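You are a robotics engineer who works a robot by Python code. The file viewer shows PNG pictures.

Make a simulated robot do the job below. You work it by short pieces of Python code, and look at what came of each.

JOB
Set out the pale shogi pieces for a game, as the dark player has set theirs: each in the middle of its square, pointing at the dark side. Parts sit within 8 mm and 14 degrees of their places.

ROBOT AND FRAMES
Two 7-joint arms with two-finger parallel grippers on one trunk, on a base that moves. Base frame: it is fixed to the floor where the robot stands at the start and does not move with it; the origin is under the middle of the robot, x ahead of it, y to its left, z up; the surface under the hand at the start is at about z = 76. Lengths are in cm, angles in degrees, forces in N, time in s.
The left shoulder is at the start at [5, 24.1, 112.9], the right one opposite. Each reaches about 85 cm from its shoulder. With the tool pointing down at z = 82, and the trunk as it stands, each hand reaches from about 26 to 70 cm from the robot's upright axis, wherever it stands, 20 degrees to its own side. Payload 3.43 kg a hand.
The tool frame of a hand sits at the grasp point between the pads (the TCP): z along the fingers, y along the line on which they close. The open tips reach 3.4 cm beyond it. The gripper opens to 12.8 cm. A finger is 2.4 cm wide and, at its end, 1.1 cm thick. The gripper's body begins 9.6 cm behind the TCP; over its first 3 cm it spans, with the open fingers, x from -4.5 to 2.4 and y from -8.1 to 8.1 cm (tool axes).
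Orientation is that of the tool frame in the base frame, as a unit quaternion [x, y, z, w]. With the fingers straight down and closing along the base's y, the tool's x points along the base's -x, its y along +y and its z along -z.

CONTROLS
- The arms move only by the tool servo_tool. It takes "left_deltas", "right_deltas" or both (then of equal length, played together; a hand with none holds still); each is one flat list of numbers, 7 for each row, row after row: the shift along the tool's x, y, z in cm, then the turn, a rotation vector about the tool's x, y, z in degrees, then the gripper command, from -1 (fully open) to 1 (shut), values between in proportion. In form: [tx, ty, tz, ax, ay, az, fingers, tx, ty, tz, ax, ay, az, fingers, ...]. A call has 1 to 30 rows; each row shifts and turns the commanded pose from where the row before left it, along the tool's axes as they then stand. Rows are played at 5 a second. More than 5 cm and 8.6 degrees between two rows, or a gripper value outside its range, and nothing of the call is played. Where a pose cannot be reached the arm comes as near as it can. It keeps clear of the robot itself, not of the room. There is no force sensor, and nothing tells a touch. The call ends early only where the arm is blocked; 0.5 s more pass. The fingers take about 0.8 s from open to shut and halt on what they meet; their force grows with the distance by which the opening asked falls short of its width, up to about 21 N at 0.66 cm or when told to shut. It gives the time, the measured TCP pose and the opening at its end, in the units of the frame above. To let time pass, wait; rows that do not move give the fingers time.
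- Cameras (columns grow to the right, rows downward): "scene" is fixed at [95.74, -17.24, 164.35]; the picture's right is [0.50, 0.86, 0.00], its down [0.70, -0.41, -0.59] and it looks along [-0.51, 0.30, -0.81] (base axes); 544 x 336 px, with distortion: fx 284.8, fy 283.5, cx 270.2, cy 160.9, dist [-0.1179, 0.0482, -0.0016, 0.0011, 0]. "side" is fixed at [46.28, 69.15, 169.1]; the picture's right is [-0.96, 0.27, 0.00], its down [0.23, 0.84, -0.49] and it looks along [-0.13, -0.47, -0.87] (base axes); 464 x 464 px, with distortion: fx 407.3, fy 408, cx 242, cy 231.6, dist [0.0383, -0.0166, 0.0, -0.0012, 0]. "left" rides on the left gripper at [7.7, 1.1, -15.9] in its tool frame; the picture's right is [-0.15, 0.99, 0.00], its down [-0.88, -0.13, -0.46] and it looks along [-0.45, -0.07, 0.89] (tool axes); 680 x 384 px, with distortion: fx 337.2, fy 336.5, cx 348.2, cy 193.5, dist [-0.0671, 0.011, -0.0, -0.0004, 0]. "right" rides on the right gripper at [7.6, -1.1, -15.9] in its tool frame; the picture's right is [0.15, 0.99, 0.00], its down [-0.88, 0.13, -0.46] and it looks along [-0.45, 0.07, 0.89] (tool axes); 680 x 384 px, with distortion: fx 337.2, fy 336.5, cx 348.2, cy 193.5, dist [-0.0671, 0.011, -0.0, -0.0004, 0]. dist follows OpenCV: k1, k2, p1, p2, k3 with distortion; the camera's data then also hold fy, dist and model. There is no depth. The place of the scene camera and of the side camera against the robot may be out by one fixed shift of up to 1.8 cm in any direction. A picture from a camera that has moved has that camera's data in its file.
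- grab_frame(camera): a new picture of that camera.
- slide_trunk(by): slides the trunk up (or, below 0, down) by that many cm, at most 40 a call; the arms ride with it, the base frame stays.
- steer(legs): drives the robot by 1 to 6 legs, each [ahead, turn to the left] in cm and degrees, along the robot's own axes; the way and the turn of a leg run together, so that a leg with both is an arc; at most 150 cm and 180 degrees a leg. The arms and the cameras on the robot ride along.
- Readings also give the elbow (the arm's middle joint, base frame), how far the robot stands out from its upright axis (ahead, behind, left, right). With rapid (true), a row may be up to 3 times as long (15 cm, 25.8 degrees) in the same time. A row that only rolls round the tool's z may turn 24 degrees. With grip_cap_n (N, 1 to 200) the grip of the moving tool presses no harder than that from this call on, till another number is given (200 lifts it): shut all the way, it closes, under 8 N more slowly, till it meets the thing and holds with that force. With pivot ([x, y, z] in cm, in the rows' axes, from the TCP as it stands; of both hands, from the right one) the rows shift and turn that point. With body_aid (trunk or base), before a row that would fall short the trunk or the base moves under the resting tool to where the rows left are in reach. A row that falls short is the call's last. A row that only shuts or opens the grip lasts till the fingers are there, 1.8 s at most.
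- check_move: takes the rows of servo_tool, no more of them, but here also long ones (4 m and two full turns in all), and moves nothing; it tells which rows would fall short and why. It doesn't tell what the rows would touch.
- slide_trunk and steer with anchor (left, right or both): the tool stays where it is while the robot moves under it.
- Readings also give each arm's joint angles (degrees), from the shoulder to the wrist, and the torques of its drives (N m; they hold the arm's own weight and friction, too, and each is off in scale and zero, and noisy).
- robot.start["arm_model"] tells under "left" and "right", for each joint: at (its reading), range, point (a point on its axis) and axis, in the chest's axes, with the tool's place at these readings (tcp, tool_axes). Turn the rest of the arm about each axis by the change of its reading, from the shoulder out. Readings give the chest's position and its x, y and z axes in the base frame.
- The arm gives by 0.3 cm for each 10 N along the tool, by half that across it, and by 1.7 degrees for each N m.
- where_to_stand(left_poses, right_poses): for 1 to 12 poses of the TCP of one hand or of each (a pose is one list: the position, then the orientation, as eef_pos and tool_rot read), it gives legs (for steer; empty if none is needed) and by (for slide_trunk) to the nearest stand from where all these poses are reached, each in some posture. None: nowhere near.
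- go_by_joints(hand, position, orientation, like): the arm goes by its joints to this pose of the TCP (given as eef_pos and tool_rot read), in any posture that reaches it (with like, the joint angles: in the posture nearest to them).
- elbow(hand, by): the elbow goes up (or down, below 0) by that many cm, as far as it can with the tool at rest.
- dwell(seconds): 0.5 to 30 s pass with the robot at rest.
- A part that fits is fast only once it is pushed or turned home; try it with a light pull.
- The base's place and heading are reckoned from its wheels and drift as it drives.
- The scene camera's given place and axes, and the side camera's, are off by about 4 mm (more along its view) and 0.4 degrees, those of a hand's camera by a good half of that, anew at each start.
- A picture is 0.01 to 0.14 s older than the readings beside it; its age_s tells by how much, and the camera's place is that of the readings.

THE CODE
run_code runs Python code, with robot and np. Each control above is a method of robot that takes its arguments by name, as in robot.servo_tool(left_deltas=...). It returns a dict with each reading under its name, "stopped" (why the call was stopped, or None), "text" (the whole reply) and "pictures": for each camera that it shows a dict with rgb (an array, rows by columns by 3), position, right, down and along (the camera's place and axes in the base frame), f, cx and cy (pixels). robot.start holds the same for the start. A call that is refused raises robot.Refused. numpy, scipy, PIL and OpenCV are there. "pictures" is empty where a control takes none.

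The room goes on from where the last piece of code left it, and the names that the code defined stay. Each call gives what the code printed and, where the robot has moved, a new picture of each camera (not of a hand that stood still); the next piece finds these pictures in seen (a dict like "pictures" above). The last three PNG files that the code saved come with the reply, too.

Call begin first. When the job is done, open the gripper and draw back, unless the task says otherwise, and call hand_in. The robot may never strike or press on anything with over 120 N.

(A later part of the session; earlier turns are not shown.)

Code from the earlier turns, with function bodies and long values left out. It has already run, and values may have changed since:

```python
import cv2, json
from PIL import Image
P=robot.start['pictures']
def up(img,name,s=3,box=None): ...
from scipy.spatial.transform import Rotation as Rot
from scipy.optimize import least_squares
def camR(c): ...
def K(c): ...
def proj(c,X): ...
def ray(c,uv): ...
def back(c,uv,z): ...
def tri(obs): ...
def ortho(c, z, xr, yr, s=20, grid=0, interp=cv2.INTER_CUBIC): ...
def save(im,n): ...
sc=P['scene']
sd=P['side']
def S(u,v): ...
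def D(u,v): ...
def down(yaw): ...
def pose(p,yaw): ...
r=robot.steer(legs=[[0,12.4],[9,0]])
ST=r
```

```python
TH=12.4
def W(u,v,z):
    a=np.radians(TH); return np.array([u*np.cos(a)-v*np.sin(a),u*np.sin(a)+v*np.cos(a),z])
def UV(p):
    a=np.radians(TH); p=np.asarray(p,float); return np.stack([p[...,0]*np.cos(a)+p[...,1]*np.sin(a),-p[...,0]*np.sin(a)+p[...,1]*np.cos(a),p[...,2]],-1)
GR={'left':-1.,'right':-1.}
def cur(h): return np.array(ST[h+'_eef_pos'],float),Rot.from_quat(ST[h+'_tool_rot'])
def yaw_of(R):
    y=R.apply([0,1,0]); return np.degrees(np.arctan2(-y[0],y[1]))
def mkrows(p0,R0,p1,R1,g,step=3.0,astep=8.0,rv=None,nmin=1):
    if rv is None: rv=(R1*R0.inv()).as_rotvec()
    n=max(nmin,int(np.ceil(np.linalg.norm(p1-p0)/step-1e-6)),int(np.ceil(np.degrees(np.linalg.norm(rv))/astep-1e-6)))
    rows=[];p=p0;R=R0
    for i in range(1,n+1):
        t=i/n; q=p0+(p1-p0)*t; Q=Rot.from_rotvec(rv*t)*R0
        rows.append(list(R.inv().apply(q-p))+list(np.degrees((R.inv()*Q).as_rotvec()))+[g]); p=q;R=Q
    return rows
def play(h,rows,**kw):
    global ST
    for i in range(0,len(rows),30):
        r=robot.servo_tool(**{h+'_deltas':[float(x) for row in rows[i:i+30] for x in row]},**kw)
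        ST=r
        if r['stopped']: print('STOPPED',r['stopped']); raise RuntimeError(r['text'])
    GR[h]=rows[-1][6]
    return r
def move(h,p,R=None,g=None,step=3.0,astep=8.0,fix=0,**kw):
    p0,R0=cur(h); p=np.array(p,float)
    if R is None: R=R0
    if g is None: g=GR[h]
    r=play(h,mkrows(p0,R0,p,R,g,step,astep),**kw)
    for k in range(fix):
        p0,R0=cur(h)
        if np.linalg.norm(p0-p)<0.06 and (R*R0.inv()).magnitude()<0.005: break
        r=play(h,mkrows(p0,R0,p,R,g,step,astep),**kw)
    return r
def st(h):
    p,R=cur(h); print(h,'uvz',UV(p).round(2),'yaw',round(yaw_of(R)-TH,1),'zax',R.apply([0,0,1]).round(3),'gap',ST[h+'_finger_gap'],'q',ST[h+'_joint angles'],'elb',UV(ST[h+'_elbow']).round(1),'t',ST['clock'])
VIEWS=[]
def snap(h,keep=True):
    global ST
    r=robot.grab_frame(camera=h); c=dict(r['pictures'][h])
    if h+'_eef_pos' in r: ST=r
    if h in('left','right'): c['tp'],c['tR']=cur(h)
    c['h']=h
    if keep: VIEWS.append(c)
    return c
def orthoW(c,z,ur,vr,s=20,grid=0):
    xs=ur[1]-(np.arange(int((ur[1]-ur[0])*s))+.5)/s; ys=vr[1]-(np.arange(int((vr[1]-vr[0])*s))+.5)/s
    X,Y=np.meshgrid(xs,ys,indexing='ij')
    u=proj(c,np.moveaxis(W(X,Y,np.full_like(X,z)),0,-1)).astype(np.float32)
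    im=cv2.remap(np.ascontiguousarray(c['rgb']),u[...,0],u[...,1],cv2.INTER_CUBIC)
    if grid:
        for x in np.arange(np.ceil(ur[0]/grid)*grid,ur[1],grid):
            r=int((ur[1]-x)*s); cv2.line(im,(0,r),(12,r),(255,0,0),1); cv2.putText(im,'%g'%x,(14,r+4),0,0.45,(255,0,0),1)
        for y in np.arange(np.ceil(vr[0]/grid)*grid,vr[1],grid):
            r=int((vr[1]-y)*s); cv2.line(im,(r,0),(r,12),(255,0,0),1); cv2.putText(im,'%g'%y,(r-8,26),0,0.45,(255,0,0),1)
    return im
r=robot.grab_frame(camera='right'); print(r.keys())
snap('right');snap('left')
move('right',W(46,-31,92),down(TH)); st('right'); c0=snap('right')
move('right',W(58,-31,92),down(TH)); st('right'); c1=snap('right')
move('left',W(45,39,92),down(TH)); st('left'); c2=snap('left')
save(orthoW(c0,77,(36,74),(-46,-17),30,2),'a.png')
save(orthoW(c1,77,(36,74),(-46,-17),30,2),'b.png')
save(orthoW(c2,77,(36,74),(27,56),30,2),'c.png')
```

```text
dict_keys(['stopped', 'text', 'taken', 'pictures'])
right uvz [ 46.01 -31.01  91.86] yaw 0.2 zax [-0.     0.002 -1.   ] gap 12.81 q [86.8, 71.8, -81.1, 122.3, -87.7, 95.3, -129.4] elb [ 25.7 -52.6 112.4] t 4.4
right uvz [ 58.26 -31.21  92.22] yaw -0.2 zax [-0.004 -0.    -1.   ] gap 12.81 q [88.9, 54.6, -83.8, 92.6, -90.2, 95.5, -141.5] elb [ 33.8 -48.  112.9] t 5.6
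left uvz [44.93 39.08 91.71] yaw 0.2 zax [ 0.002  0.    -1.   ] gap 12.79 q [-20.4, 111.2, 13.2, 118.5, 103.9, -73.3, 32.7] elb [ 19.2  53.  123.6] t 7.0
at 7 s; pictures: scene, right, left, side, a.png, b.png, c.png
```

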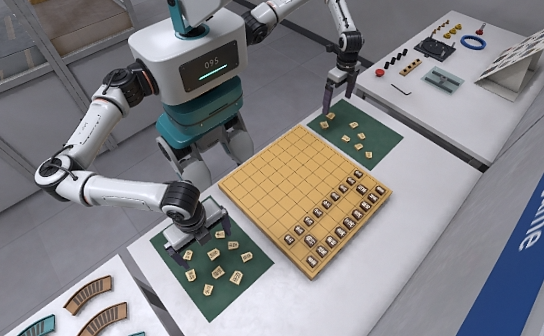

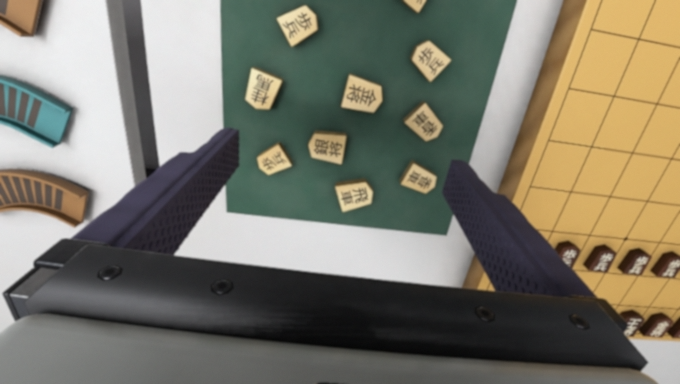

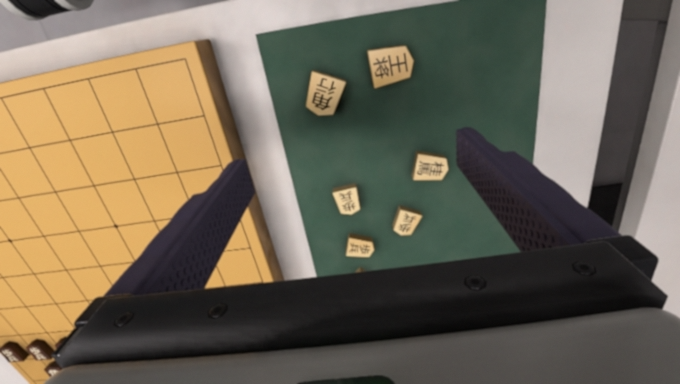

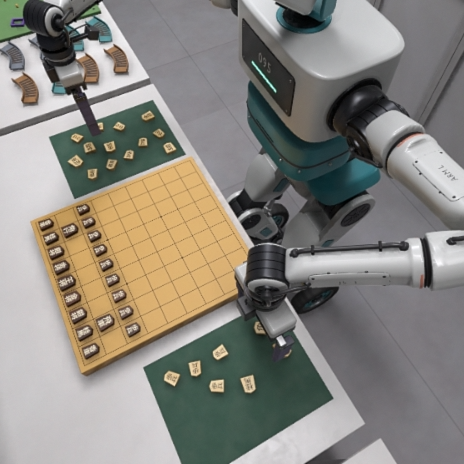

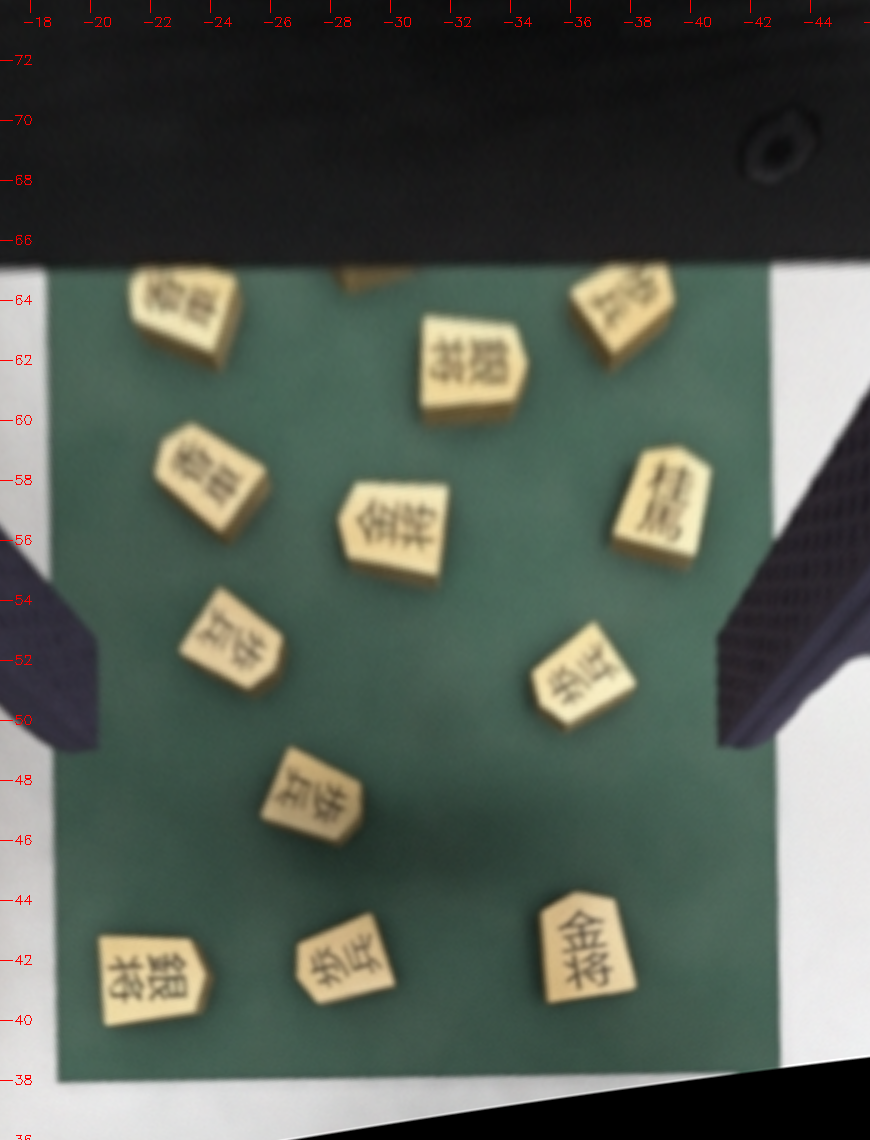

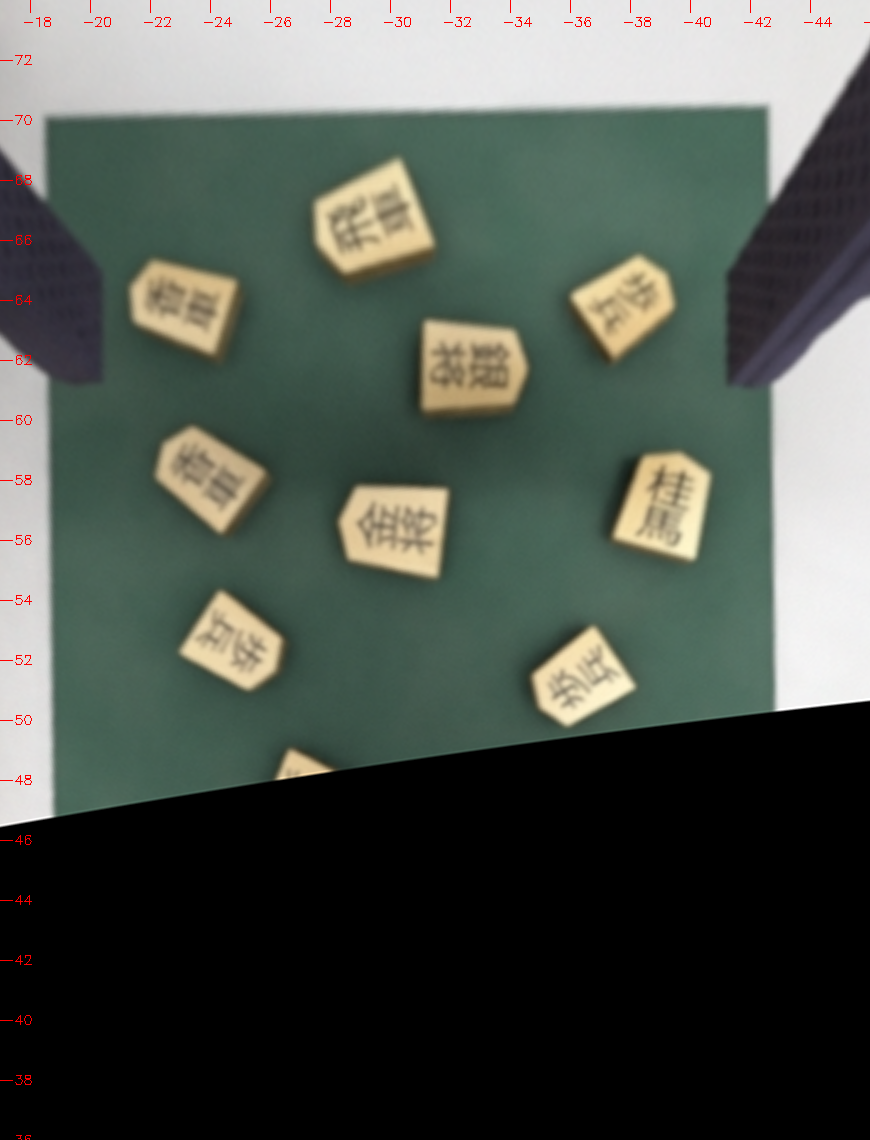

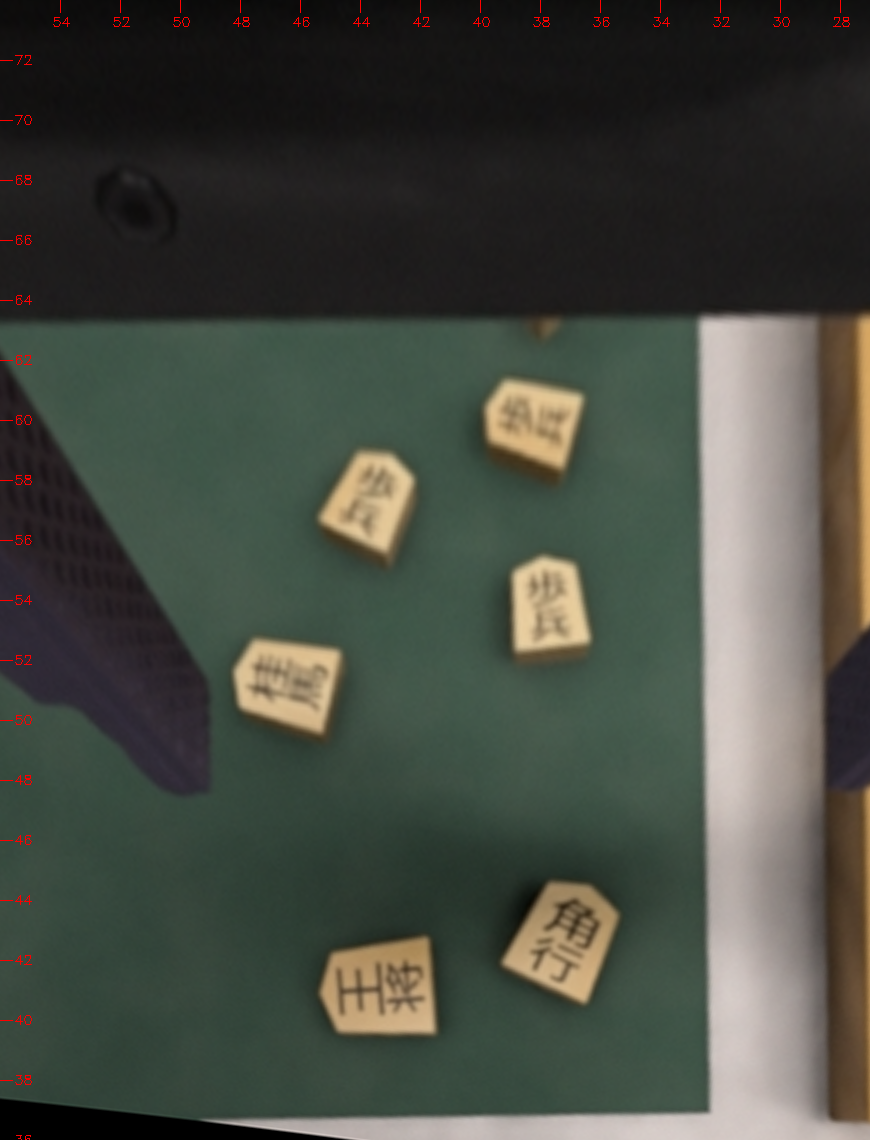

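```python
def goyaw(h,p,yaw,y0=None,g=None,fix=0,step=3.0):
    # yaw is unwrapped, relative to TH; YAW holds the current unwrapped one
    p0,R0=cur(h); ycur=yaw_of(R0)-TH
    ycur+=360*np.round((YAW[h]-ycur)/360)
    if g is None: g=GR[h]
    p=np.array(p,float); R1=down(TH+yaw)
    n=max(1,int(np.ceil(np.linalg.norm(p-p0)/step-1e-6)),int(np.ceil(abs(yaw-ycur)/8.0)))
    tilt=(down(TH+ycur).inv()*R0).as_rotvec()
    n=max(n,int(np.ceil((abs(yaw-ycur)+np.degrees(np.linalg.norm(tilt)))/8.3)))
    rows=[];q0=p0;Q0=R0
    for i in range(1,n+1):
        t=i/n;q=p0+(p-p0)*t;Q=down(TH+ycur+(yaw-ycur)*t)*Rot.from_rotvec(tilt*(1-t))
        rows.append(list(Q0.inv().apply(q-q0))+list(np.degrees((Q0.inv()*Q).as_rotvec()))+[g]);q0=q;Q0=Q
    play(h,rows); YAW[h]=yaw
    if fix: move(h,p,R1,fix=fix-1)
YAW={'left':0.,'right':0.}
st('right'); play('right',[[0,0,0,0,0,0,-1]]); st('right'); play('right',[[0,0,0,0,0,0,-1]]); st('right')
CAL={'left':[],'right':[]}
def cal(h):
    global ST
    ST=robot.dwell(seconds=0.5); st(h); CAL[h].append(snap(h))
goyaw('right',W(50,-2,94),0); cal('right')
move('right',W(50,-2,94),down(TH)*Rot.from_euler('y',22,degrees=True)); cal('right')
goyaw('right',W(48,0,88),0); cal('right')
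save(orthoW(CAL['right'][0],79,(34,84),(-18,32),20,2),'a.png')
save(orthoW(CAL['right'][1],79,(34,84),(-18,32),20,2),'b.png')
```

```text
right uvz [ 58.22 -31.23  92.2 ] yaw -0.3 zax [ 0.  0. -1.] gap 12.81 q [88.8, 54.8, -83.8, 93.0, -90.4, 95.3, -141.3] elb [ 33.5 -48.  113.2] t 7.0
right uvz [ 58.2  -31.22  92.21] yaw -0.3 zax [ 0.  0. -1.] gap 12.81 q [88.8, 54.8, -83.8, 93.0, -90.4, 95.3, -141.3] elb [ 33.2 -48.  112.9] t 7.2
right uvz [ 58.21 -31.22  92.21] yaw -0.3 zax [ 0.  0. -1.] gap 12.81 q [88.8, 54.8, -83.8, 93.0, -90.4, 95.3, -141.3] elb [ 33.6 -48.1 112.9] t 7.5
right uvz [49.83 -1.65 93.81] yaw 0.2 zax [-0.002 -0.004 -1.   ] gap 12.81 q [92.2, 16.7, -84.5, 99.3, -87.0, 96.0, -97.0] elb [ 44.2 -31.2 114.3] t 10.7
right uvz [50.04 -2.01 93.85] yaw -0.3 zax [-0.365 -0.074 -0.928] gap 12.81 q [90.7, 12.5, -85.6, 77.9, -69.7, 102.8, -110.9] elb [ 44.9 -28.6 113.4] t 12.2
right uvz [4.791e+01 4.000e-02 8.823e+01] yaw 0.1 zax [ 0.003 -0.006 -1.   ] gap 12.81 q [90.3, 14.6, -92.4, 101.6, -90.3, 88.0, -92.8] elb [ 44.6 -29.8 112.8] t 13.8
at 14 s; pictures: scene, right, side, a.png, b.png
```

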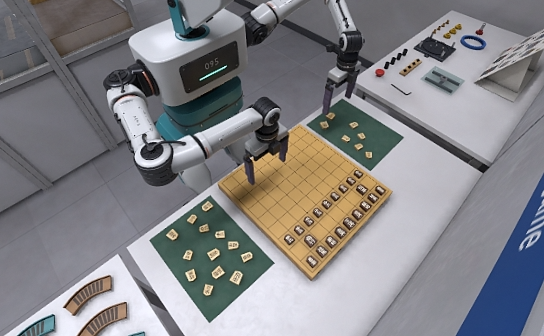

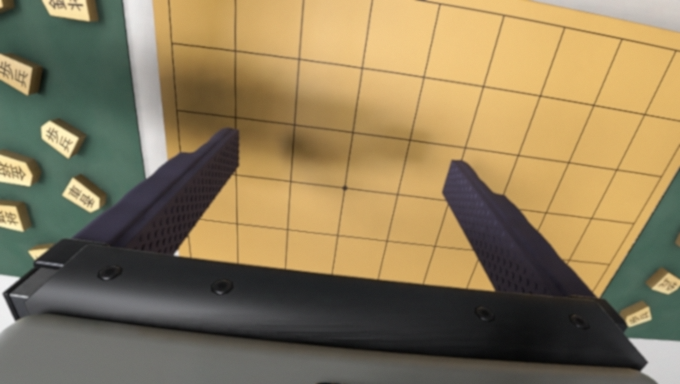

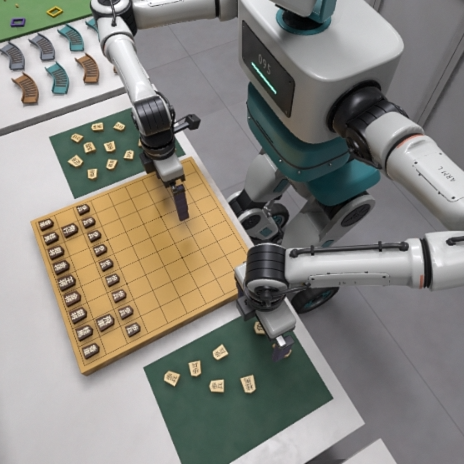

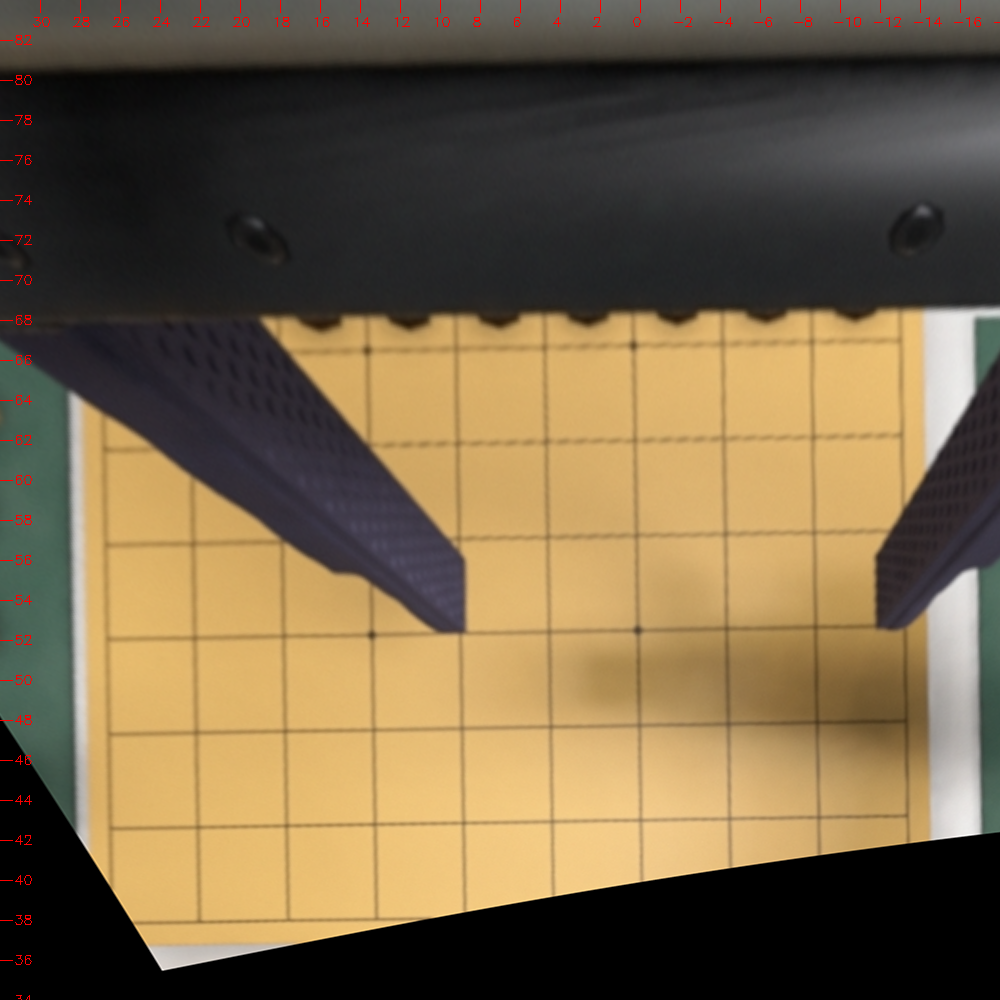

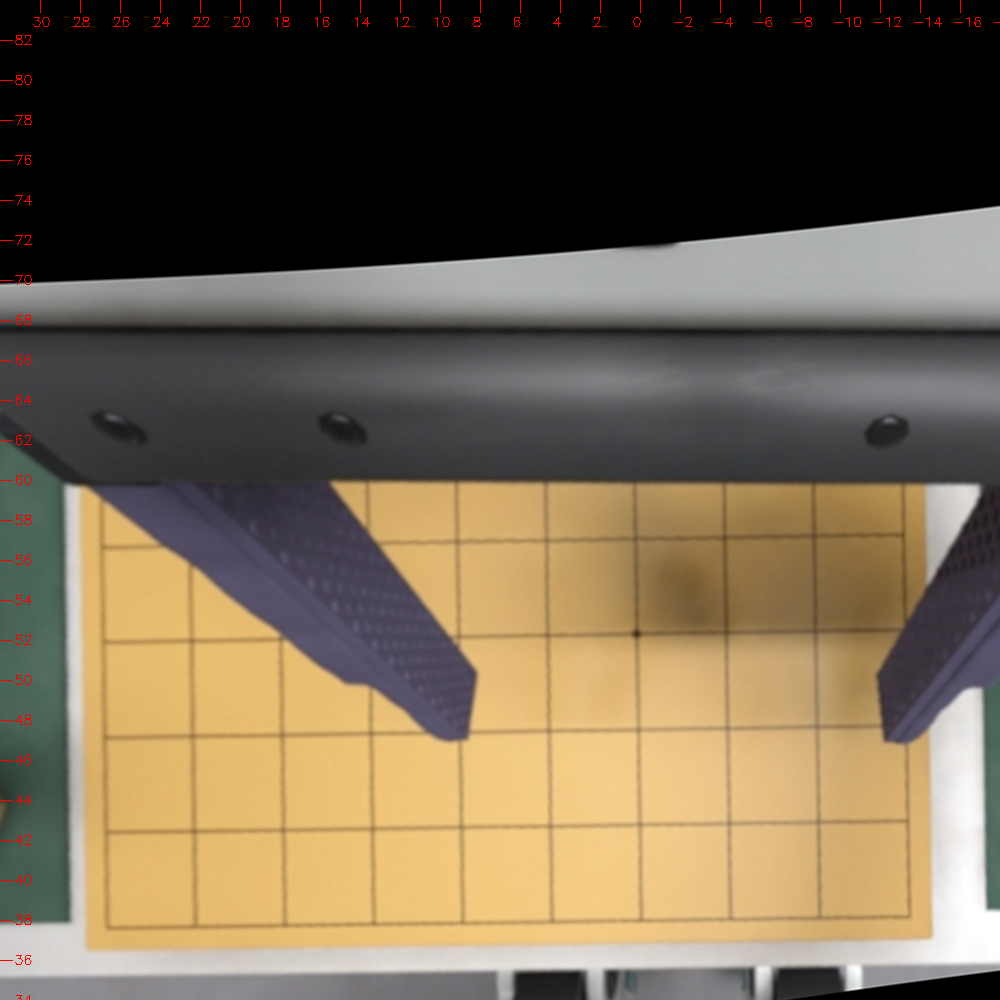

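```python
h='right'
goyaw(h,W(48,4,92),-45); cal(h)
goyaw(h,W(48,4,92),-90); cal(h)
p,R=cur(h); move(h,p,down(TH-90)*Rot.from_euler('y',20,degrees=True)); cal(h)
goyaw(h,W(43,0,87),-90); cal(h)
goyaw(h,W(43,12,87),-90); cal(h)
goyaw(h,W(50,4,92),-135); cal(h)
goyaw(h,W(50,2,92),-180); cal(h)
p,R=cur(h); move(h,p,down(TH-180)*Rot.from_euler('x',18,degrees=True)); cal(h)
goyaw(h,W(50,-2,94),-90); cal(h)
goyaw(h,W(50,-30,94),-90); st(h)
c3=snap(h)
```

```text
right uvz [48.11  3.89 91.92] yaw -44.8 zax [-0.002 -0.001 -1.   ] gap 12.81 q [94.3, 7.5, -90.1, 94.8, -85.6, 90.1, -47.5] elb [ 44.8 -25.9 115.4] t 16.0
right uvz [47.97  3.89 92.04] yaw -90.1 zax [ 0.003  0.003 -1.   ] gap 12.81 q [95.0, 7.9, -91.0, 95.6, -85.3, 89.0, -1.9] elb [ 45.  -26.  115.8] t 18.0
right uvz [47.93  3.82 92.04] yaw -90.1 zax [-0.072  0.331 -0.941] gap 12.81 q [88.0, 22.2, -85.7, 107.2, -89.0, 74.2, -4.9] elb [ 43.5 -33.7 112.2] t 19.6
right uvz [43.09  0.33 87.16] yaw -90.2 zax [-0.003  0.005 -1.   ] gap 12.81 q [90.3, 14.8, -94.7, 110.9, -91.3, 85.2, 6.6] elb [ 44.4 -30.  113.3] t 21.2
right uvz [43.03 11.78 86.69] yaw -89.7 zax [ 0.002 -0.001 -1.   ] gap 12.81 q [89.5, -7.1, -94.9, 89.1, -90.5, 85.4, 6.3] elb [ 44.3 -17.9 113.4] t 23.0
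right uvz [49.8   3.93 92.03] yaw -135.0 zax [-0.004  0.003 -1.   ] gap 12.81 q [94.3, 7.0, -90.9, 91.0, -85.6, 89.4, 39.1] elb [ 44.9 -25.8 115.7] t 25.2
right uvz [49.98  2.03 91.88] yaw -179.7 zax [ 0.006  0.001 -1.   ] gap 12.81 q [95.3, 10.4, -91.9, 94.1, -85.2, 88.7, 83.6] elb [ 44.9 -27.5 116.1] t 27.4
right uvz [50.05  2.08 92.  ] yaw -180.2 zax [-0.065  0.295 -0.953] gap 12.81 q [89.0, 23.2, -86.8, 103.6, -87.1, 75.6, 80.6] elb [ 43.4 -34.3 113.2] t 29.0
right uvz [49.98 -2.04 94.06] yaw -90.4 zax [-0.     0.003 -1.   ] gap 12.81 q [93.7, 17.8, -86.4, 99.7, -85.7, 93.8, -7.4] elb [ 44.1 -31.7 115.4] t 32.6
right uvz [ 50.04 -29.96  93.94] yaw -89.6 zax [-0.006  0.002 -1.   ] gap 12.81 q [92.3, 64.8, -84.8, 112.9, -85.9, 96.3, -41.6] elb [ 29.2 -50.8 114.2] t 35.0
at 35 s; pictures: scene, right, side
```

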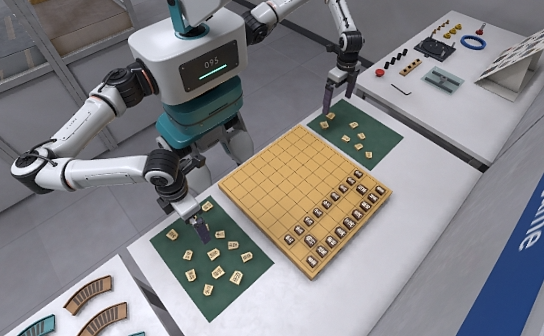

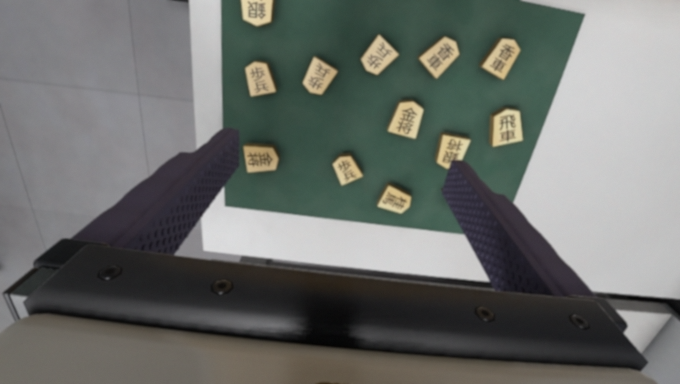

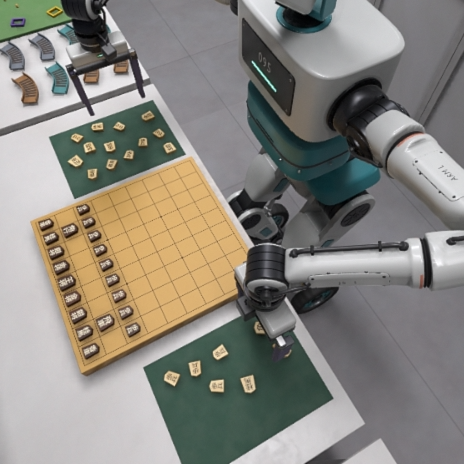

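```python
h='left'
goyaw(h,W(52,14,95),0); cal(h)
p,R=cur(h); move(h,p,down(TH)*Rot.from_euler('y',20,degrees=True)); cal(h)
goyaw(h,W(48,12,88),0); cal(h)
goyaw(h,W(48,10,92),45); cal(h)
goyaw(h,W(48,10,92),90); cal(h)
goyaw(h,W(45,12,87),90); cal(h)
goyaw(h,W(50,12,92),-45); cal(h)
goyaw(h,W(50,12,92),-90); cal(h)
p,R=cur(h); move(h,p,down(TH-90)*Rot.from_euler('y',18,degrees=True)); cal(h)
goyaw(h,W(44,12,87),-90); cal(h)
goyaw(h,W(50,12,92),-135); cal(h)
goyaw(h,W(58,40,92),0); ST=robot.dwell(seconds=0.5); st(h); c4=snap(h)
```

```text
left uvz [51.9  14.01 95.02] yaw -0.1 zax [-0.     0.004 -1.   ] gap 12.79 q [-62.6, 146.9, 66.0, 106.0, 110.0, -76.9, 65.3] elb [ 38.1  39.5 125. ] t 37.8
left uvz [51.64 13.93 95.01] yaw -0.1 zax [-0.063 -0.011 -0.998] gap 12.79 q [-66.0, 147.0, 69.2, 102.8, 111.4, -80.7, 63.3] elb [ 38.6  39.8 123.6] t 38.9
left uvz [50.62 13.46 92.58] yaw -0.2 zax [-0.041 -0.014 -0.999] gap 12.79 q [-67.2, 146.4, 67.2, 107.3, 108.1, -76.2, 66.9] elb [ 38.8  39.8 123.1] t 40.1
left uvz [49.5  12.57 92.63] yaw 15.0 zax [-0.021 -0.022 -1.   ] gap 12.79 q [-65.7, 147.1, 66.6, 110.1, 107.9, -74.2, 85.1] elb [ 38.8  39.7 123.6] t 41.5
left uvz [49.12 12.2  92.47] yaw 33.7 zax [-0.004 -0.026 -1.   ] gap 12.79 q [-66.1, 146.8, 67.1, 111.7, 106.7, -73.4, 105.4] elb [ 38.5  39.9 123.7] t 42.9
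left uvz [46.77 12.07 89.75] yaw 61.9 zax [ 0.009 -0.016 -1.   ] gap 12.79 q [-66.5, 146.7, 63.4, 117.9, 101.9, -68.7, 139.6] elb [ 38.7  39.7 123.5] t 44.6
left uvz [47.96 12.32 90.79] yaw 19.9 zax [-0.001 -0.019 -1.   ] gap 12.79 q [-67.1, 146.6, 65.3, 114.6, 103.7, -71.2, 94.4] elb [ 38.9  39.7 123.2] t 46.7
left uvz [48.5  12.54 91.25] yaw -11.6 zax [-0.004 -0.022 -1.   ] gap 12.79 q [-67.6, 146.1, 66.5, 113.5, 104.1, -72.5, 61.7] elb [ 38.4  40.2 122.8] t 48.4
left uvz [48.46 12.72 91.24] yaw -15.0 zax [-0.012 -0.016 -1.   ] gap 12.79 q [-67.6, 146.1, 66.6, 113.2, 104.5, -73.1, 57.9] elb [ 38.9  39.8 123.2] t 49.4
left uvz [46.67 12.66 89.63] yaw -45.0 zax [-0.013 -0.    -1.   ] gap 12.79 q [-67.6, 146.4, 64.2, 117.3, 102.0, -70.7, 31.7] elb [ 38.4  39.8 123.1] t 51.2
left uvz [48.11 12.69 90.82] yaw -86.3 zax [ 0.  0. -1.] gap 12.79 q [-67.6, 146.5, 66.0, 114.6, 102.9, -72.5, -11.5] elb [ 38.6  39.9 123.1] t 53.4
left uvz [58.07 39.92 91.92] yaw -0.1 zax [ 0.006 -0.003 -1.   ] gap 12.79 q [-53.1, 126.8, 39.5, 86.7, 113.3, -72.8, 20.1] elb [ 30.   48.2 123.3] t 56.6
at 57 s; pictures: scene, left, side
```

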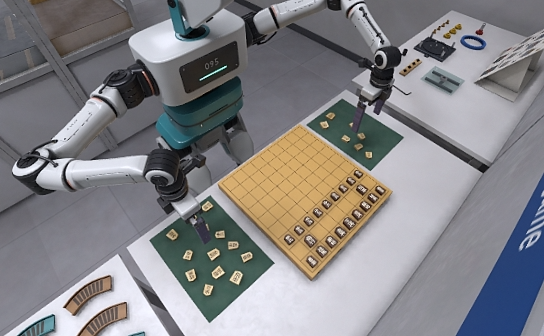

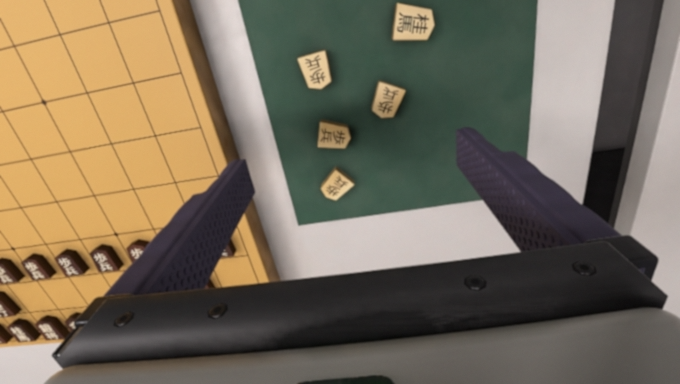

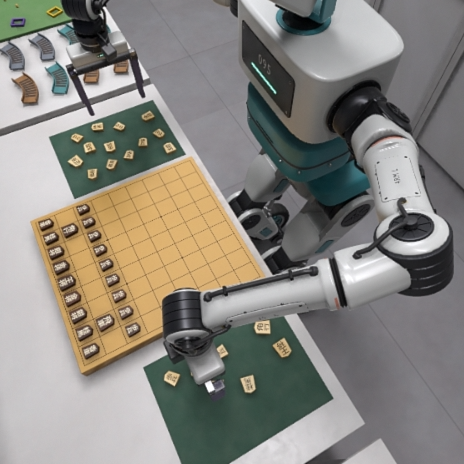

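```python
AM=robot.start['arm_model']
def fk(h,q,state=None):
    m=AM[h]; state=state or ST
    R=Rot.identity(); t=np.zeros(3); pts=[]
    for i in range(7):
        a=np.array(m['axis'][i]);a=a/np.linalg.norm(a);p=np.array(m['point'][i])
        pts.append(R.apply(p)+t)
        Ri=Rot.from_rotvec(a*np.radians(q[i]-m['at'][i]))
        t=t+R.apply(p-Ri.apply(p)); R=R*Ri
    C=Rot.from_matrix(np.array(state['chest axes']).T); cp=np.array(state['chest position'])
    return C.apply(R.apply(m['tcp'])+t)+cp, C*R*Rot.from_matrix(np.array(m['tool_axes']).T), C.apply(np.array(pts))+cp
def ik(h,p,R,q0,elbz=None):
    rg=np.array(AM[h]['range'])
    def f(q):
        a,B,pts=fk(h,q); r=list(a-p)+list(np.degrees((B*R.inv()).as_rotvec()))
        r+=[0.05*(pts[3,2]-elbz)] if elbz else []
        return np.r_[r,0.001*(q-q0)]
    s=least_squares(f,np.clip(q0,rg[:,0]+1,rg[:,1]-1),bounds=(rg[:,0],rg[:,1]))
    return s.x.round(0),np.abs(s.fun[:6]).max().round(2),UV(fk(h,s.x)[2][3]).round(0)
for h in('left','right'): print(fk(h,ST[h+'_joint angles'])[0],ST[h+'_eef_pos'])
for pp in [(50,40,100),(58,40,92),(41,42,79),(65,38,79),(40,6.5,82),(40,20,82),(50,11,82),(50,24,82)]:
    print(pp,ik('left',W(*pp),down(TH),np.array([90,55,-84,93,90,-95,40.]),114),ik('left',W(*pp),down(TH),np.array([90,55,84,93,90,-95,40.]),114))
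print(ST['text'])
```

```text
[48.01242029 51.53018965 91.78139786] [48.14, 51.46, 91.92]
[ 55.19753265 -18.48975036  93.84705839] [55.35, -18.39, 94.01]
(50, 40, 100) (array([  93.,   72.,  -74.,  103.,   95., -108.,   32.]), np.float64(0.0), array([ 25.,  53., 114.])) (array([  90.,   72.,  -70.,  103.,   95., -109.,   32.]), np.float64(0.0), array([ 25.,  53., 114.]))
(58, 40, 92) (array([ 94.,  62., -91.,  86.,  92., -93.,  25.]), np.float64(0.0), array([ 30.,  51., 114.])) (array([ 93.,  62., -89.,  86.,  91., -94.,  25.]), np.float64(0.0), array([ 30.,  51., 114.]))
(41, 42, 79) (array([  94.,   89., -114.,  119.,   80.,  -72.,   32.]), np.float64(0.0), array([ 16.,  55., 112.])) (array([ 26.,  89., -46., 119.,  79., -73.,  31.]), np.float64(0.01), array([ 16.,  55., 112.]))
(65, 38, 79) (array([  95.,   42., -122.,   63.,  107.,  -67.,   16.]), np.float64(0.0), array([ 38.,  44., 114.])) (array([  94.,   42., -120.,   63.,  106.,  -68.,   16.]), np.float64(0.0), array([ 38.,  44., 113.]))
(40, 6.5, 82) (array([  94.,   24., -108.,  123.,   83.,  -74.,   99.]), np.float64(0.0), array([ 43.,  35., 114.])) (array([  93.,   24., -108.,  123.,   83.,  -75.,   99.]), np.float64(0.0), array([ 43.,  35., 114.]))
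(40, 20, 82) (array([  95.,   53., -113.,  134.,   80.,  -75.,   81.]), np.float64(0.0), array([ 33.,  48., 114.])) (array([  95.,   54., -112.,  134.,   79.,  -75.,   81.]), np.float64(0.0), array([ 33.,  48., 114.]))
(50, 11, 82) (array([  94.,   31., -108.,  107.,   88.,  -74.,   76.]), np.float64(0.0), array([ 41.,  38., 114.])) (array([  93.,   31., -107.,  107.,   88.,  -74.,   76.]), np.float64(0.0), array([ 41.,  39., 114.]))
(50, 24, 82) (array([  95.,   53., -110.,  113.,   87.,  -74.,   60.]), np.float64(0.0), array([ 34.,  48., 114.])) (array([  94.,   53., -109.,  113.,   86.,  -75.,   60.]), np.float64(0.0), array([ 34.,  48., 114.]))
clock: 56.6
left_eef_pos: [48.14, 51.46, 91.92]
left_tool_rot: [-0.107, 0.994, -0.002, 0.003]
left_finger_gap: 12.79
left_joint angles: [-53.1, 126.8, 39.5, 86.7, 113.3, -72.8, 20.1]
left_joint torques: [8.58, 3.36, 5.73, -1.74, -0.06, -0.03, 0.13]
left_elbow: [18.9, 53.52, 123.31]
right_eef_pos: [55.35, -18.39, 94.01]
right_tool_rot: [0.624, 0.781, -0.001, -0.003]
right_finger_gap: 12.81
right_joint angles: [92.9, 64.6, -84.7, 112.9, -85.4, 96.9, -41.4]
right_joint torques: [10.35, -0.43, 4.96, -0.37, 0.09, 0.03, -0.06]
right_elbow: [39.3, -43.55, 113.97]
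trunk travel left (down, up): [-30.0, 10.1]
robot x, y, heading: [8.71, 1.42, 12.6]
stands out: [53.9, 28.0, 55.2, 57.7]
chest position: [8.46, 1.94, 112.8]
chest axes: [[0.9756, 0.2194, 0.0], [-0.2194, 0.9756, 0.0], [0.0, 0.0, 1.0]]
at 57 s; pictures: none, as the robot has not moved
```

```python
def play(h,rows,**kw):
    global ST
    for i in range(0,len(rows),30):
        ch=rows[i:i+30]; p,R=cur(h)
        for row in ch: p=p+R.apply(row[:3]); R=R*Rot.from_rotvec(np.radians(row[3:6]))
        r=robot.servo_tool(**{h+'_deltas':[float(x) for row in ch for x in row]},**kw)
        ST=r; GR[h]=ch[-1][6]
        p1,R1=cur(h); e=np.linalg.norm(p1-p); ea=np.degrees((R1*R.inv()).magnitude())
        if r['stopped'] or e>1.0 or ea>2.5: raise RuntimeError('short %.2f %.1f %s\n'%(e,ea,r['stopped'])+r['text'])
    return r
goyaw('left',W(57,40,103),0); st('left')
q,_,_=ik('left',W(57,40,103),down(TH),np.array([90,55,-84,93,90,-95,40.]),116); print(q)
pp=pose(W(57,40,103),TH)
ST=robot.go_by_joints(hand='left',position=pp[:3],orientation=pp[3:],like=[float(x) for x in q]); print(ST['text']); st('left')
```

```text
left uvz [ 56.89  39.86 103.03] yaw -0.1 zax [-0.002  0.002 -1.   ] gap 12.79 q [-41.0, 128.1, 41.6, 84.1, 118.1, -87.3, 18.7] elb [ 28.1  47.7 126.9] t 57.8
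[  99.   59.  -78.   83.   93. -110.   25.]
clock: 63.0
left_eef_pos: [47.13, 51.3, 103.07]
left_tool_rot: [-0.108, 0.994, -0.001, 0.0]
left_finger_gap: 12.79
left_joint angles: [95.8, 59.9, -75.4, 84.7, 91.1, -109.7, 25.1]
left_joint torques: [8.36, -1.36, 6.01, -0.14, 0.0, -0.11, 0.06]
left_elbow: [19.13, 55.57, 116.57]
right_eef_pos: [55.33, -18.39, 94.0]
right_tool_rot: [0.624, 0.781, -0.001, -0.003]
right_finger_gap: 12.81
right_joint angles: [87.3, 64.6, -80.4, 113.2, -88.0, 97.1, -41.4]
right_joint torques: [10.77, 1.45, 4.96, -0.15, 0.1, 0.06, -0.05]
right_elbow: [39.3, -43.55, 113.97]
trunk travel left (down, up): [-30.0, 10.1]
robot x, y, heading: [8.71, 1.42, 12.6]
stands out: [53.0, 28.0, 56.3, 57.8]
chest position: [8.49, 1.89, 114.2]
chest axes: [[0.9756, 0.2194, 0.0002], [-0.2194, 0.9756, -0.0001], [-0.0002, 0.0, 1.0]]
left uvz [ 57.05  39.98 103.07] yaw 0.0 zax [ 0.    -0.002 -1.   ] gap 12.79 q [95.8, 59.9, -75.4, 84.7, 91.1, -109.7, 25.1] elb [ 30.6  50.2 116.6] t 63.0
at 63 s; pictures: scene, left, side
```

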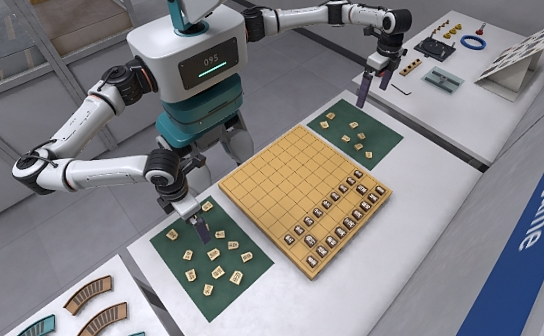

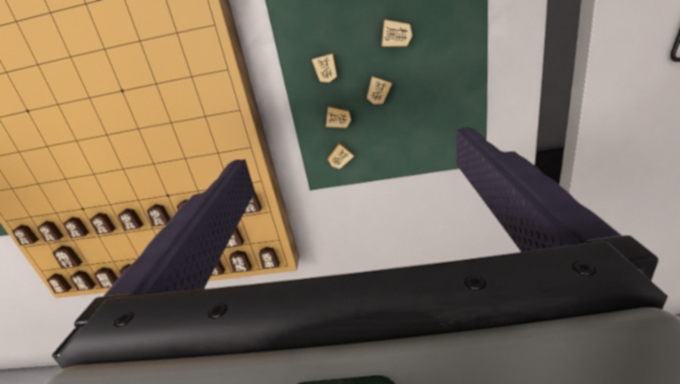

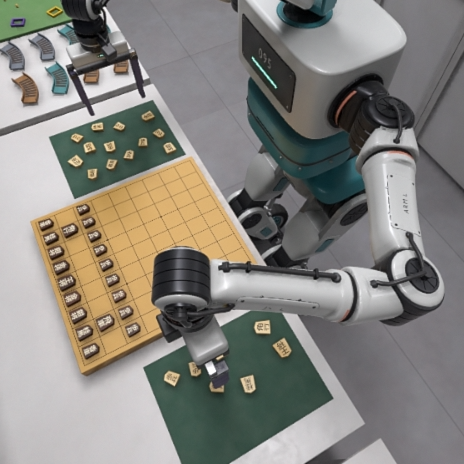

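```python
h='left'
goyaw(h,W(52,14,95),0); cal(h)
p,R=cur(h); move(h,p,down(TH)*Rot.from_euler('y',20,degrees=True)); cal(h)
goyaw(h,W(48,12,88),0); cal(h)
goyaw(h,W(48,12,92),45); cal(h)
goyaw(h,W(50,16,92),85); cal(h)
goyaw(h,W(50,12,92),-45); cal(h)
goyaw(h,W(50,12,92),-90); cal(h)
p,R=cur(h); move(h,p,down(TH-90)*Rot.from_euler('y',18,degrees=True)); cal(h)
goyaw(h,W(43,10,87),-90); cal(h)
goyaw(h,W(50,12,92),-135); cal(h)
goyaw(h,W(50,12,92),-180); cal(h)
goyaw(h,W(50,40,92),-90); ST=robot.dwell(seconds=0.5); st(h); c5=snap(h)
```

```text
left uvz [52.05 13.91 94.71] yaw 0.0 zax [ 0.  0. -1.] gap 12.79 q [87.6, 36.0, -78.3, 106.1, 90.9, -100.4, 69.7] elb [ 39.9  40.9 113. ] t 66.0
left uvz [52.01 14.08 94.69] yaw 0.1 zax [-0.334 -0.076 -0.939] gap 12.79 q [90.0, 29.2, -85.4, 85.5, 106.9, -105.4, 59.1] elb [ 41.7  38.  114.5] t 67.5
left uvz [48.12 11.68 88.07] yaw -0.1 zax [-0.003  0.006 -1.   ] gap 12.79 q [85.7, 35.4, -89.8, 113.8, 85.7, -89.6, 78.1] elb [ 40.1  40.6 112.2] t 69.0
left uvz [47.97 12.26 91.97] yaw 45.1 zax [ 0.002 -0.004 -1.   ] gap 12.79 q [88.3, 36.5, -85.0, 114.7, 90.4, -94.0, 123.0] elb [ 39.3  40.9 113.5] t 71.0
left uvz [49.85 16.03 92.17] yaw 84.8 zax [ 0.004  0.002 -1.   ] gap 12.79 q [87.9, 41.9, -83.8, 112.9, 90.1, -95.0, 155.5] elb [ 38.   43.6 113.1] t 73.0
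left uvz [50.1  12.09 91.97] yaw -44.8 zax [-0.004  0.001 -1.   ] gap 12.79 q [87.9, 34.5, -84.3, 109.6, 90.1, -94.9, 29.9] elb [ 40.3  40.3 113.1] t 77.3
left uvz [50.08 11.87 92.04] yaw -90.1 zax [ 0.    -0.003 -1.   ] gap 12.79 q [87.1, 34.6, -83.1, 109.7, 89.5, -95.5, -15.4] elb [ 40.5  40.4 112.8] t 79.3
left uvz [50.03 11.87 92.01] yaw -90.2 zax [-0.065  0.304 -0.951] gap 12.79 q [95.9, 21.3, -95.8, 102.5, 91.6, -103.2, -9.9] elb [ 43.   33.9 116.4] t 80.9
left uvz [43.11 10.12 87.02] yaw -89.7 zax [-0.003 -0.    -1.   ] gap 12.79 q [90.7, 33.7, -94.5, 122.8, 88.3, -86.4, -1.0] elb [ 40.7  40.  112.6] t 82.4
left uvz [49.96 12.08 91.92] yaw -134.9 zax [-0.001 -0.003 -1.   ] gap 12.79 q [94.5, 34.9, -89.9, 109.7, 94.5, -91.2, -60.2] elb [ 40.3  40.5 114.8] t 84.5
left uvz [49.99 11.77 91.94] yaw -179.9 zax [ 0.  0. -1.] gap 12.79 q [93.1, 34.4, -88.6, 109.7, 93.5, -92.2, -104.8] elb [ 40.3  40.3 114.5] t 86.6
left uvz [50.02 40.04 92.25] yaw -90.1 zax [ 0.005  0.003 -1.   ] gap 12.79 q [96.1, 75.4, -91.0, 106.7, 92.6, -94.0, -59.0] elb [ 23.7  53.8 113.4] t 89.9
at 90 s; pictures: scene, left, side
```

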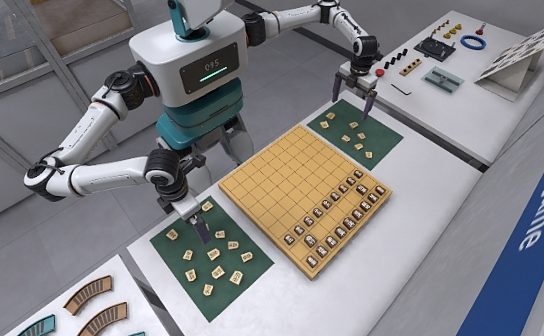

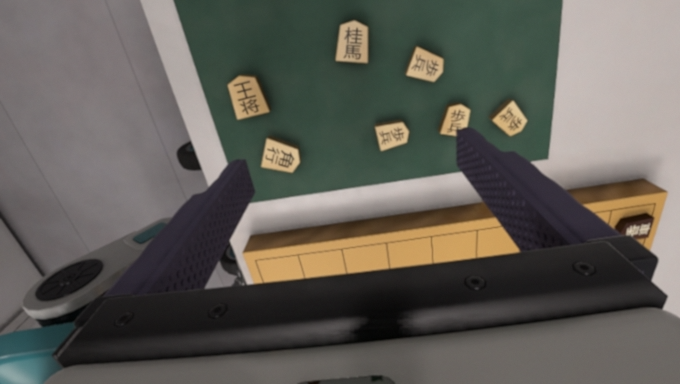

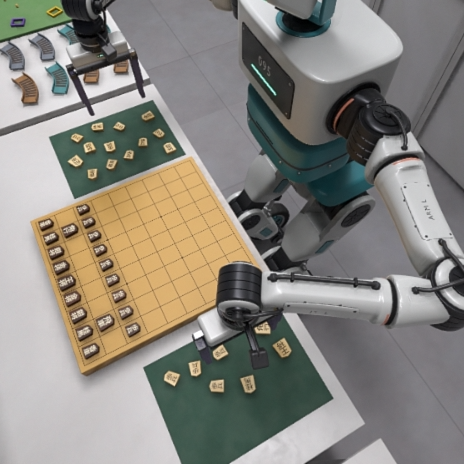

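```python
# board: centre u,v,z, yaw(deg, rel TH), pitch u, pitch v
B=np.array([59.5,6.7,79.0,-0.5,4.75,4.44])
def bpt(i,j,B_=None,dz=0):
    b=B if B_ is None else B_
    i=np.asarray(i,float);j=np.asarray(j,float)
    a=np.radians(b[3]); x=(i-4.5)*b[4]; y=(j-4.5)*b[5]
    return np.moveaxis(W(b[0]+x*np.cos(a)-y*np.sin(a),b[1]+x*np.sin(a)+y*np.cos(a),b[2]+dz+0*x),0,-1)
HE={'left':np.zeros(6),'right':np.zeros(6)}
def corr(c,he=None):
    he=HE[c['h']] if he is None else he
    d=dict(c); Rm=Rot.from_rotvec(np.radians(c['tR'].apply(he[3:])))
    d['position']=c['position']+c['tR'].apply(he[:3])
    for k in('right','down','along'): d[k]=Rm.apply(c[k])
    return d
def crossings(c):
    out=[];img=np.ascontiguousarray(c['rgb']).astype(np.float32)
    g=np.linspace(-0.25,0.25,61)
    for i in range(10):
        for j in range(10):
            I,J=np.meshgrid(i+g,j+g,indexing='ij')
            u=proj(c,bpt(I,J)).astype(np.float32)
            if u[...,0].min()<2 or u[...,0].max()>677 or u[...,1].min()<2 or u[...,1].max()>381: continue
            if min(np.linalg.norm(u[0,30]-u[-1,30]),np.linalg.norm(u[30,0]-u[30,-1]))<14: continue
            pt=cv2.remap(img,u[...,0],u[...,1],cv2.INTER_CUBIC)
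            sl=(slice(18 if i==0 else 0,43 if i==9 else 61),slice(18 if j==0 else 0,43 if j==9 else 61))
            q=pt[sl]
            if ((q[...,0]-q[...,2])/(q[...,0]+1)).min()<0.2 or q[...,0].min()<60: continue
            G=np.log(pt[...,0]+pt[...,1]+1)
            res=[]
            for ax in(0,1):
                o=j if ax==0 else i
                A=G if ax==0 else G.T
                A=A[:,(36 if o==0 else 0):(25 if o==9 else 61)]
                pr=np.median(A,axis=1)
                d=cv2.GaussianBlur(pr[:,None],(1,0),0,sigmaY=1.5).ravel()-cv2.GaussianBlur(pr[:,None],(1,0),0,sigmaY=4).ravel()
                k=np.argmin(d[12:49])+12
                if d[k]>-0.025 or k in(12,48): res=None;break
                kk=k+0.5*(d[k-1]-d[k+1])/(d[k-1]-2*d[k]+d[k+1])
                res.append((kk-30)*(g[1]-g[0]))
            if res is None: continue
            out.append((i,j,*proj(c,bpt(i+res[0],j+res[1]))))
    return np.array(out).reshape(-1,4)
ALL=CAL['left']+CAL['right']
for it in range(3):
    OBS=[crossings(corr(c)) for c in ALL]
    def f(x):
        r=[]
        for c,o in zip(ALL,OBS):
            he=x[6:12] if c['h']=='left' else x[12:18]
            r.append((proj(corr(c,he),bpt(o[:,0],o[:,1],x[:6]))-o[:,2:]).ravel())
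        return np.concatenate(r+[x[6:]*2])
    s=least_squares(f,np.r_[B,HE['left'],HE['right']],loss='soft_l1',f_scale=1.0)
    B=s.x[:6];HE={'left':s.x[6:12],'right':s.x[12:18]}
    print(s.x.round(3),np.sqrt(np.mean(s.fun**2)))
for c,o in zip(ALL,OBS):
    d=corr(c); e=UV(back(d,o[:,2:],B[2]))-UV(bpt(o[:,0],o[:,1]))
    print(c['h'],len(o),round(yaw_of(c['tR'])-TH),'mean',e.mean(0).round(2)[:2],'sd',e.std(0).round(2)[:2])
```

```text
[ 5.9296e+01  7.2400e+00  7.9429e+01  1.0590e+00  4.7120e+00  4.4160e+00
  6.9000e-02 -1.8700e-01 -2.2800e-01 -1.5000e-02 -6.7000e-02 -3.5800e-01
 -5.3000e-02 -5.4000e-02 -4.8000e-02 -5.4100e-01  1.0000e-02 -3.6600e-01] 0.8353588604018266
[ 5.9297e+01  7.2440e+00  7.9397e+01  1.1060e+00  4.7140e+00  4.4140e+00
  1.1100e-01 -1.9600e-01 -1.9000e-01 -2.5000e-02 -1.4800e-01 -3.7200e-01
 -8.1000e-02 -4.0000e-03 -3.2000e-02 -4.4400e-01  6.2000e-02 -3.8400e-01] 0.863686025687006
[ 5.9297e+01  7.2430e+00  7.9395e+01  1.1070e+00  4.7140e+00  4.4140e+00
  1.0800e-01 -1.9900e-01 -1.9000e-01 -2.9000e-02 -1.4100e-01 -3.7500e-01
 -8.3000e-02 -7.0000e-03 -3.2000e-02 -4.4900e-01  6.4000e-02 -3.8500e-01] 0.8589429595983361
left 44 0 mean [-0.06 -0.19] sd [0.02 0.02]
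left 46 0 mean [-0.08 -0.09] sd [0.03 0.02]
left 38 0 mean [0.06 0.07] sd [0.02 0.02]
left 43 15 mean [-0.09  0.06] sd [0.02 0.03]
left 44 34 mean [-0.03  0.03] sd [0.05 0.02]
left 37 62 mean [0.04 0.05] sd [0.02 0.02]
left 41 20 mean [-0.07 -0.06] sd [0.01 0.01]
left 35 -12 mean [0.1  0.05] sd [0.01 0.01]
left 36 -15 mean [ 0.05 -0.02] sd [0.02 0.03]
left 31 -45 mean [ 0.08 -0.01] sd [0.02 0.03]
left 30 -86 mean [-0.01  0.02] sd [0.01 0.1 ]
left 44 0 mean [-0.05  0.04] sd [0.04 0.04]
left 41 0 mean [-0.03  0.02] sd [0.01 0.02]
left 31 0 mean [-0.09  0.05] sd [0.02 0.03]
left 41 45 mean [ 0.03 -0.09] sd [0.01 0.01]
left 35 85 mean [0.05 0.06] sd [0.02 0.01]
left 36 -45 mean [0.07 0.06] sd [0.03 0.03]
left 30 -90 mean [-0.07 -0.17] sd [0.01 0.01]
left 32 -90 mean [-0.04 -0.04] sd [0.02 0.01]
left 23 -90 mean [0.01 0.12] sd [0.01 0.  ]
left 36 -135 mean [-0.04 -0.01] sd [0.03 0.04]
left 35 -180 mean [-0.07  0.05] sd [0.03 0.02]
right 47 0 mean [ 0.   -0.13] sd [0.04 0.05]
right 41 0 mean [-0.07 -0.01] sd [0.02 0.06]
right 31 0 mean [0.09 0.11] sd [0.03 0.08]
right 45 -45 mean [ 0.07 -0.07] sd [0.01 0.02]
right 33 -90 mean [-0.2  -0.09] sd [0.05 0.04]
right 41 -90 mean [ 0.12 -0.02] sd [0.07 0.02]
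right 25 -90 mean [0.02 0.12] sd [0.05 0.04]
right 25 -90 mean [-0.    0.04] sd [0.04 0.03]
right 34 -135 mean [ 0.11 -0.01] sd [0.03 0.01]
right 36 -180 mean [0.11 0.06] sd [0.01 0.03]
right 34 -180 mean [-0.04 -0.04] sd [0.01 0.02]
right 35 -90 mean [-0.03  0.  ] sd [0.01 0.02]
at 90 s; pictures: none, as the robot has not moved
```

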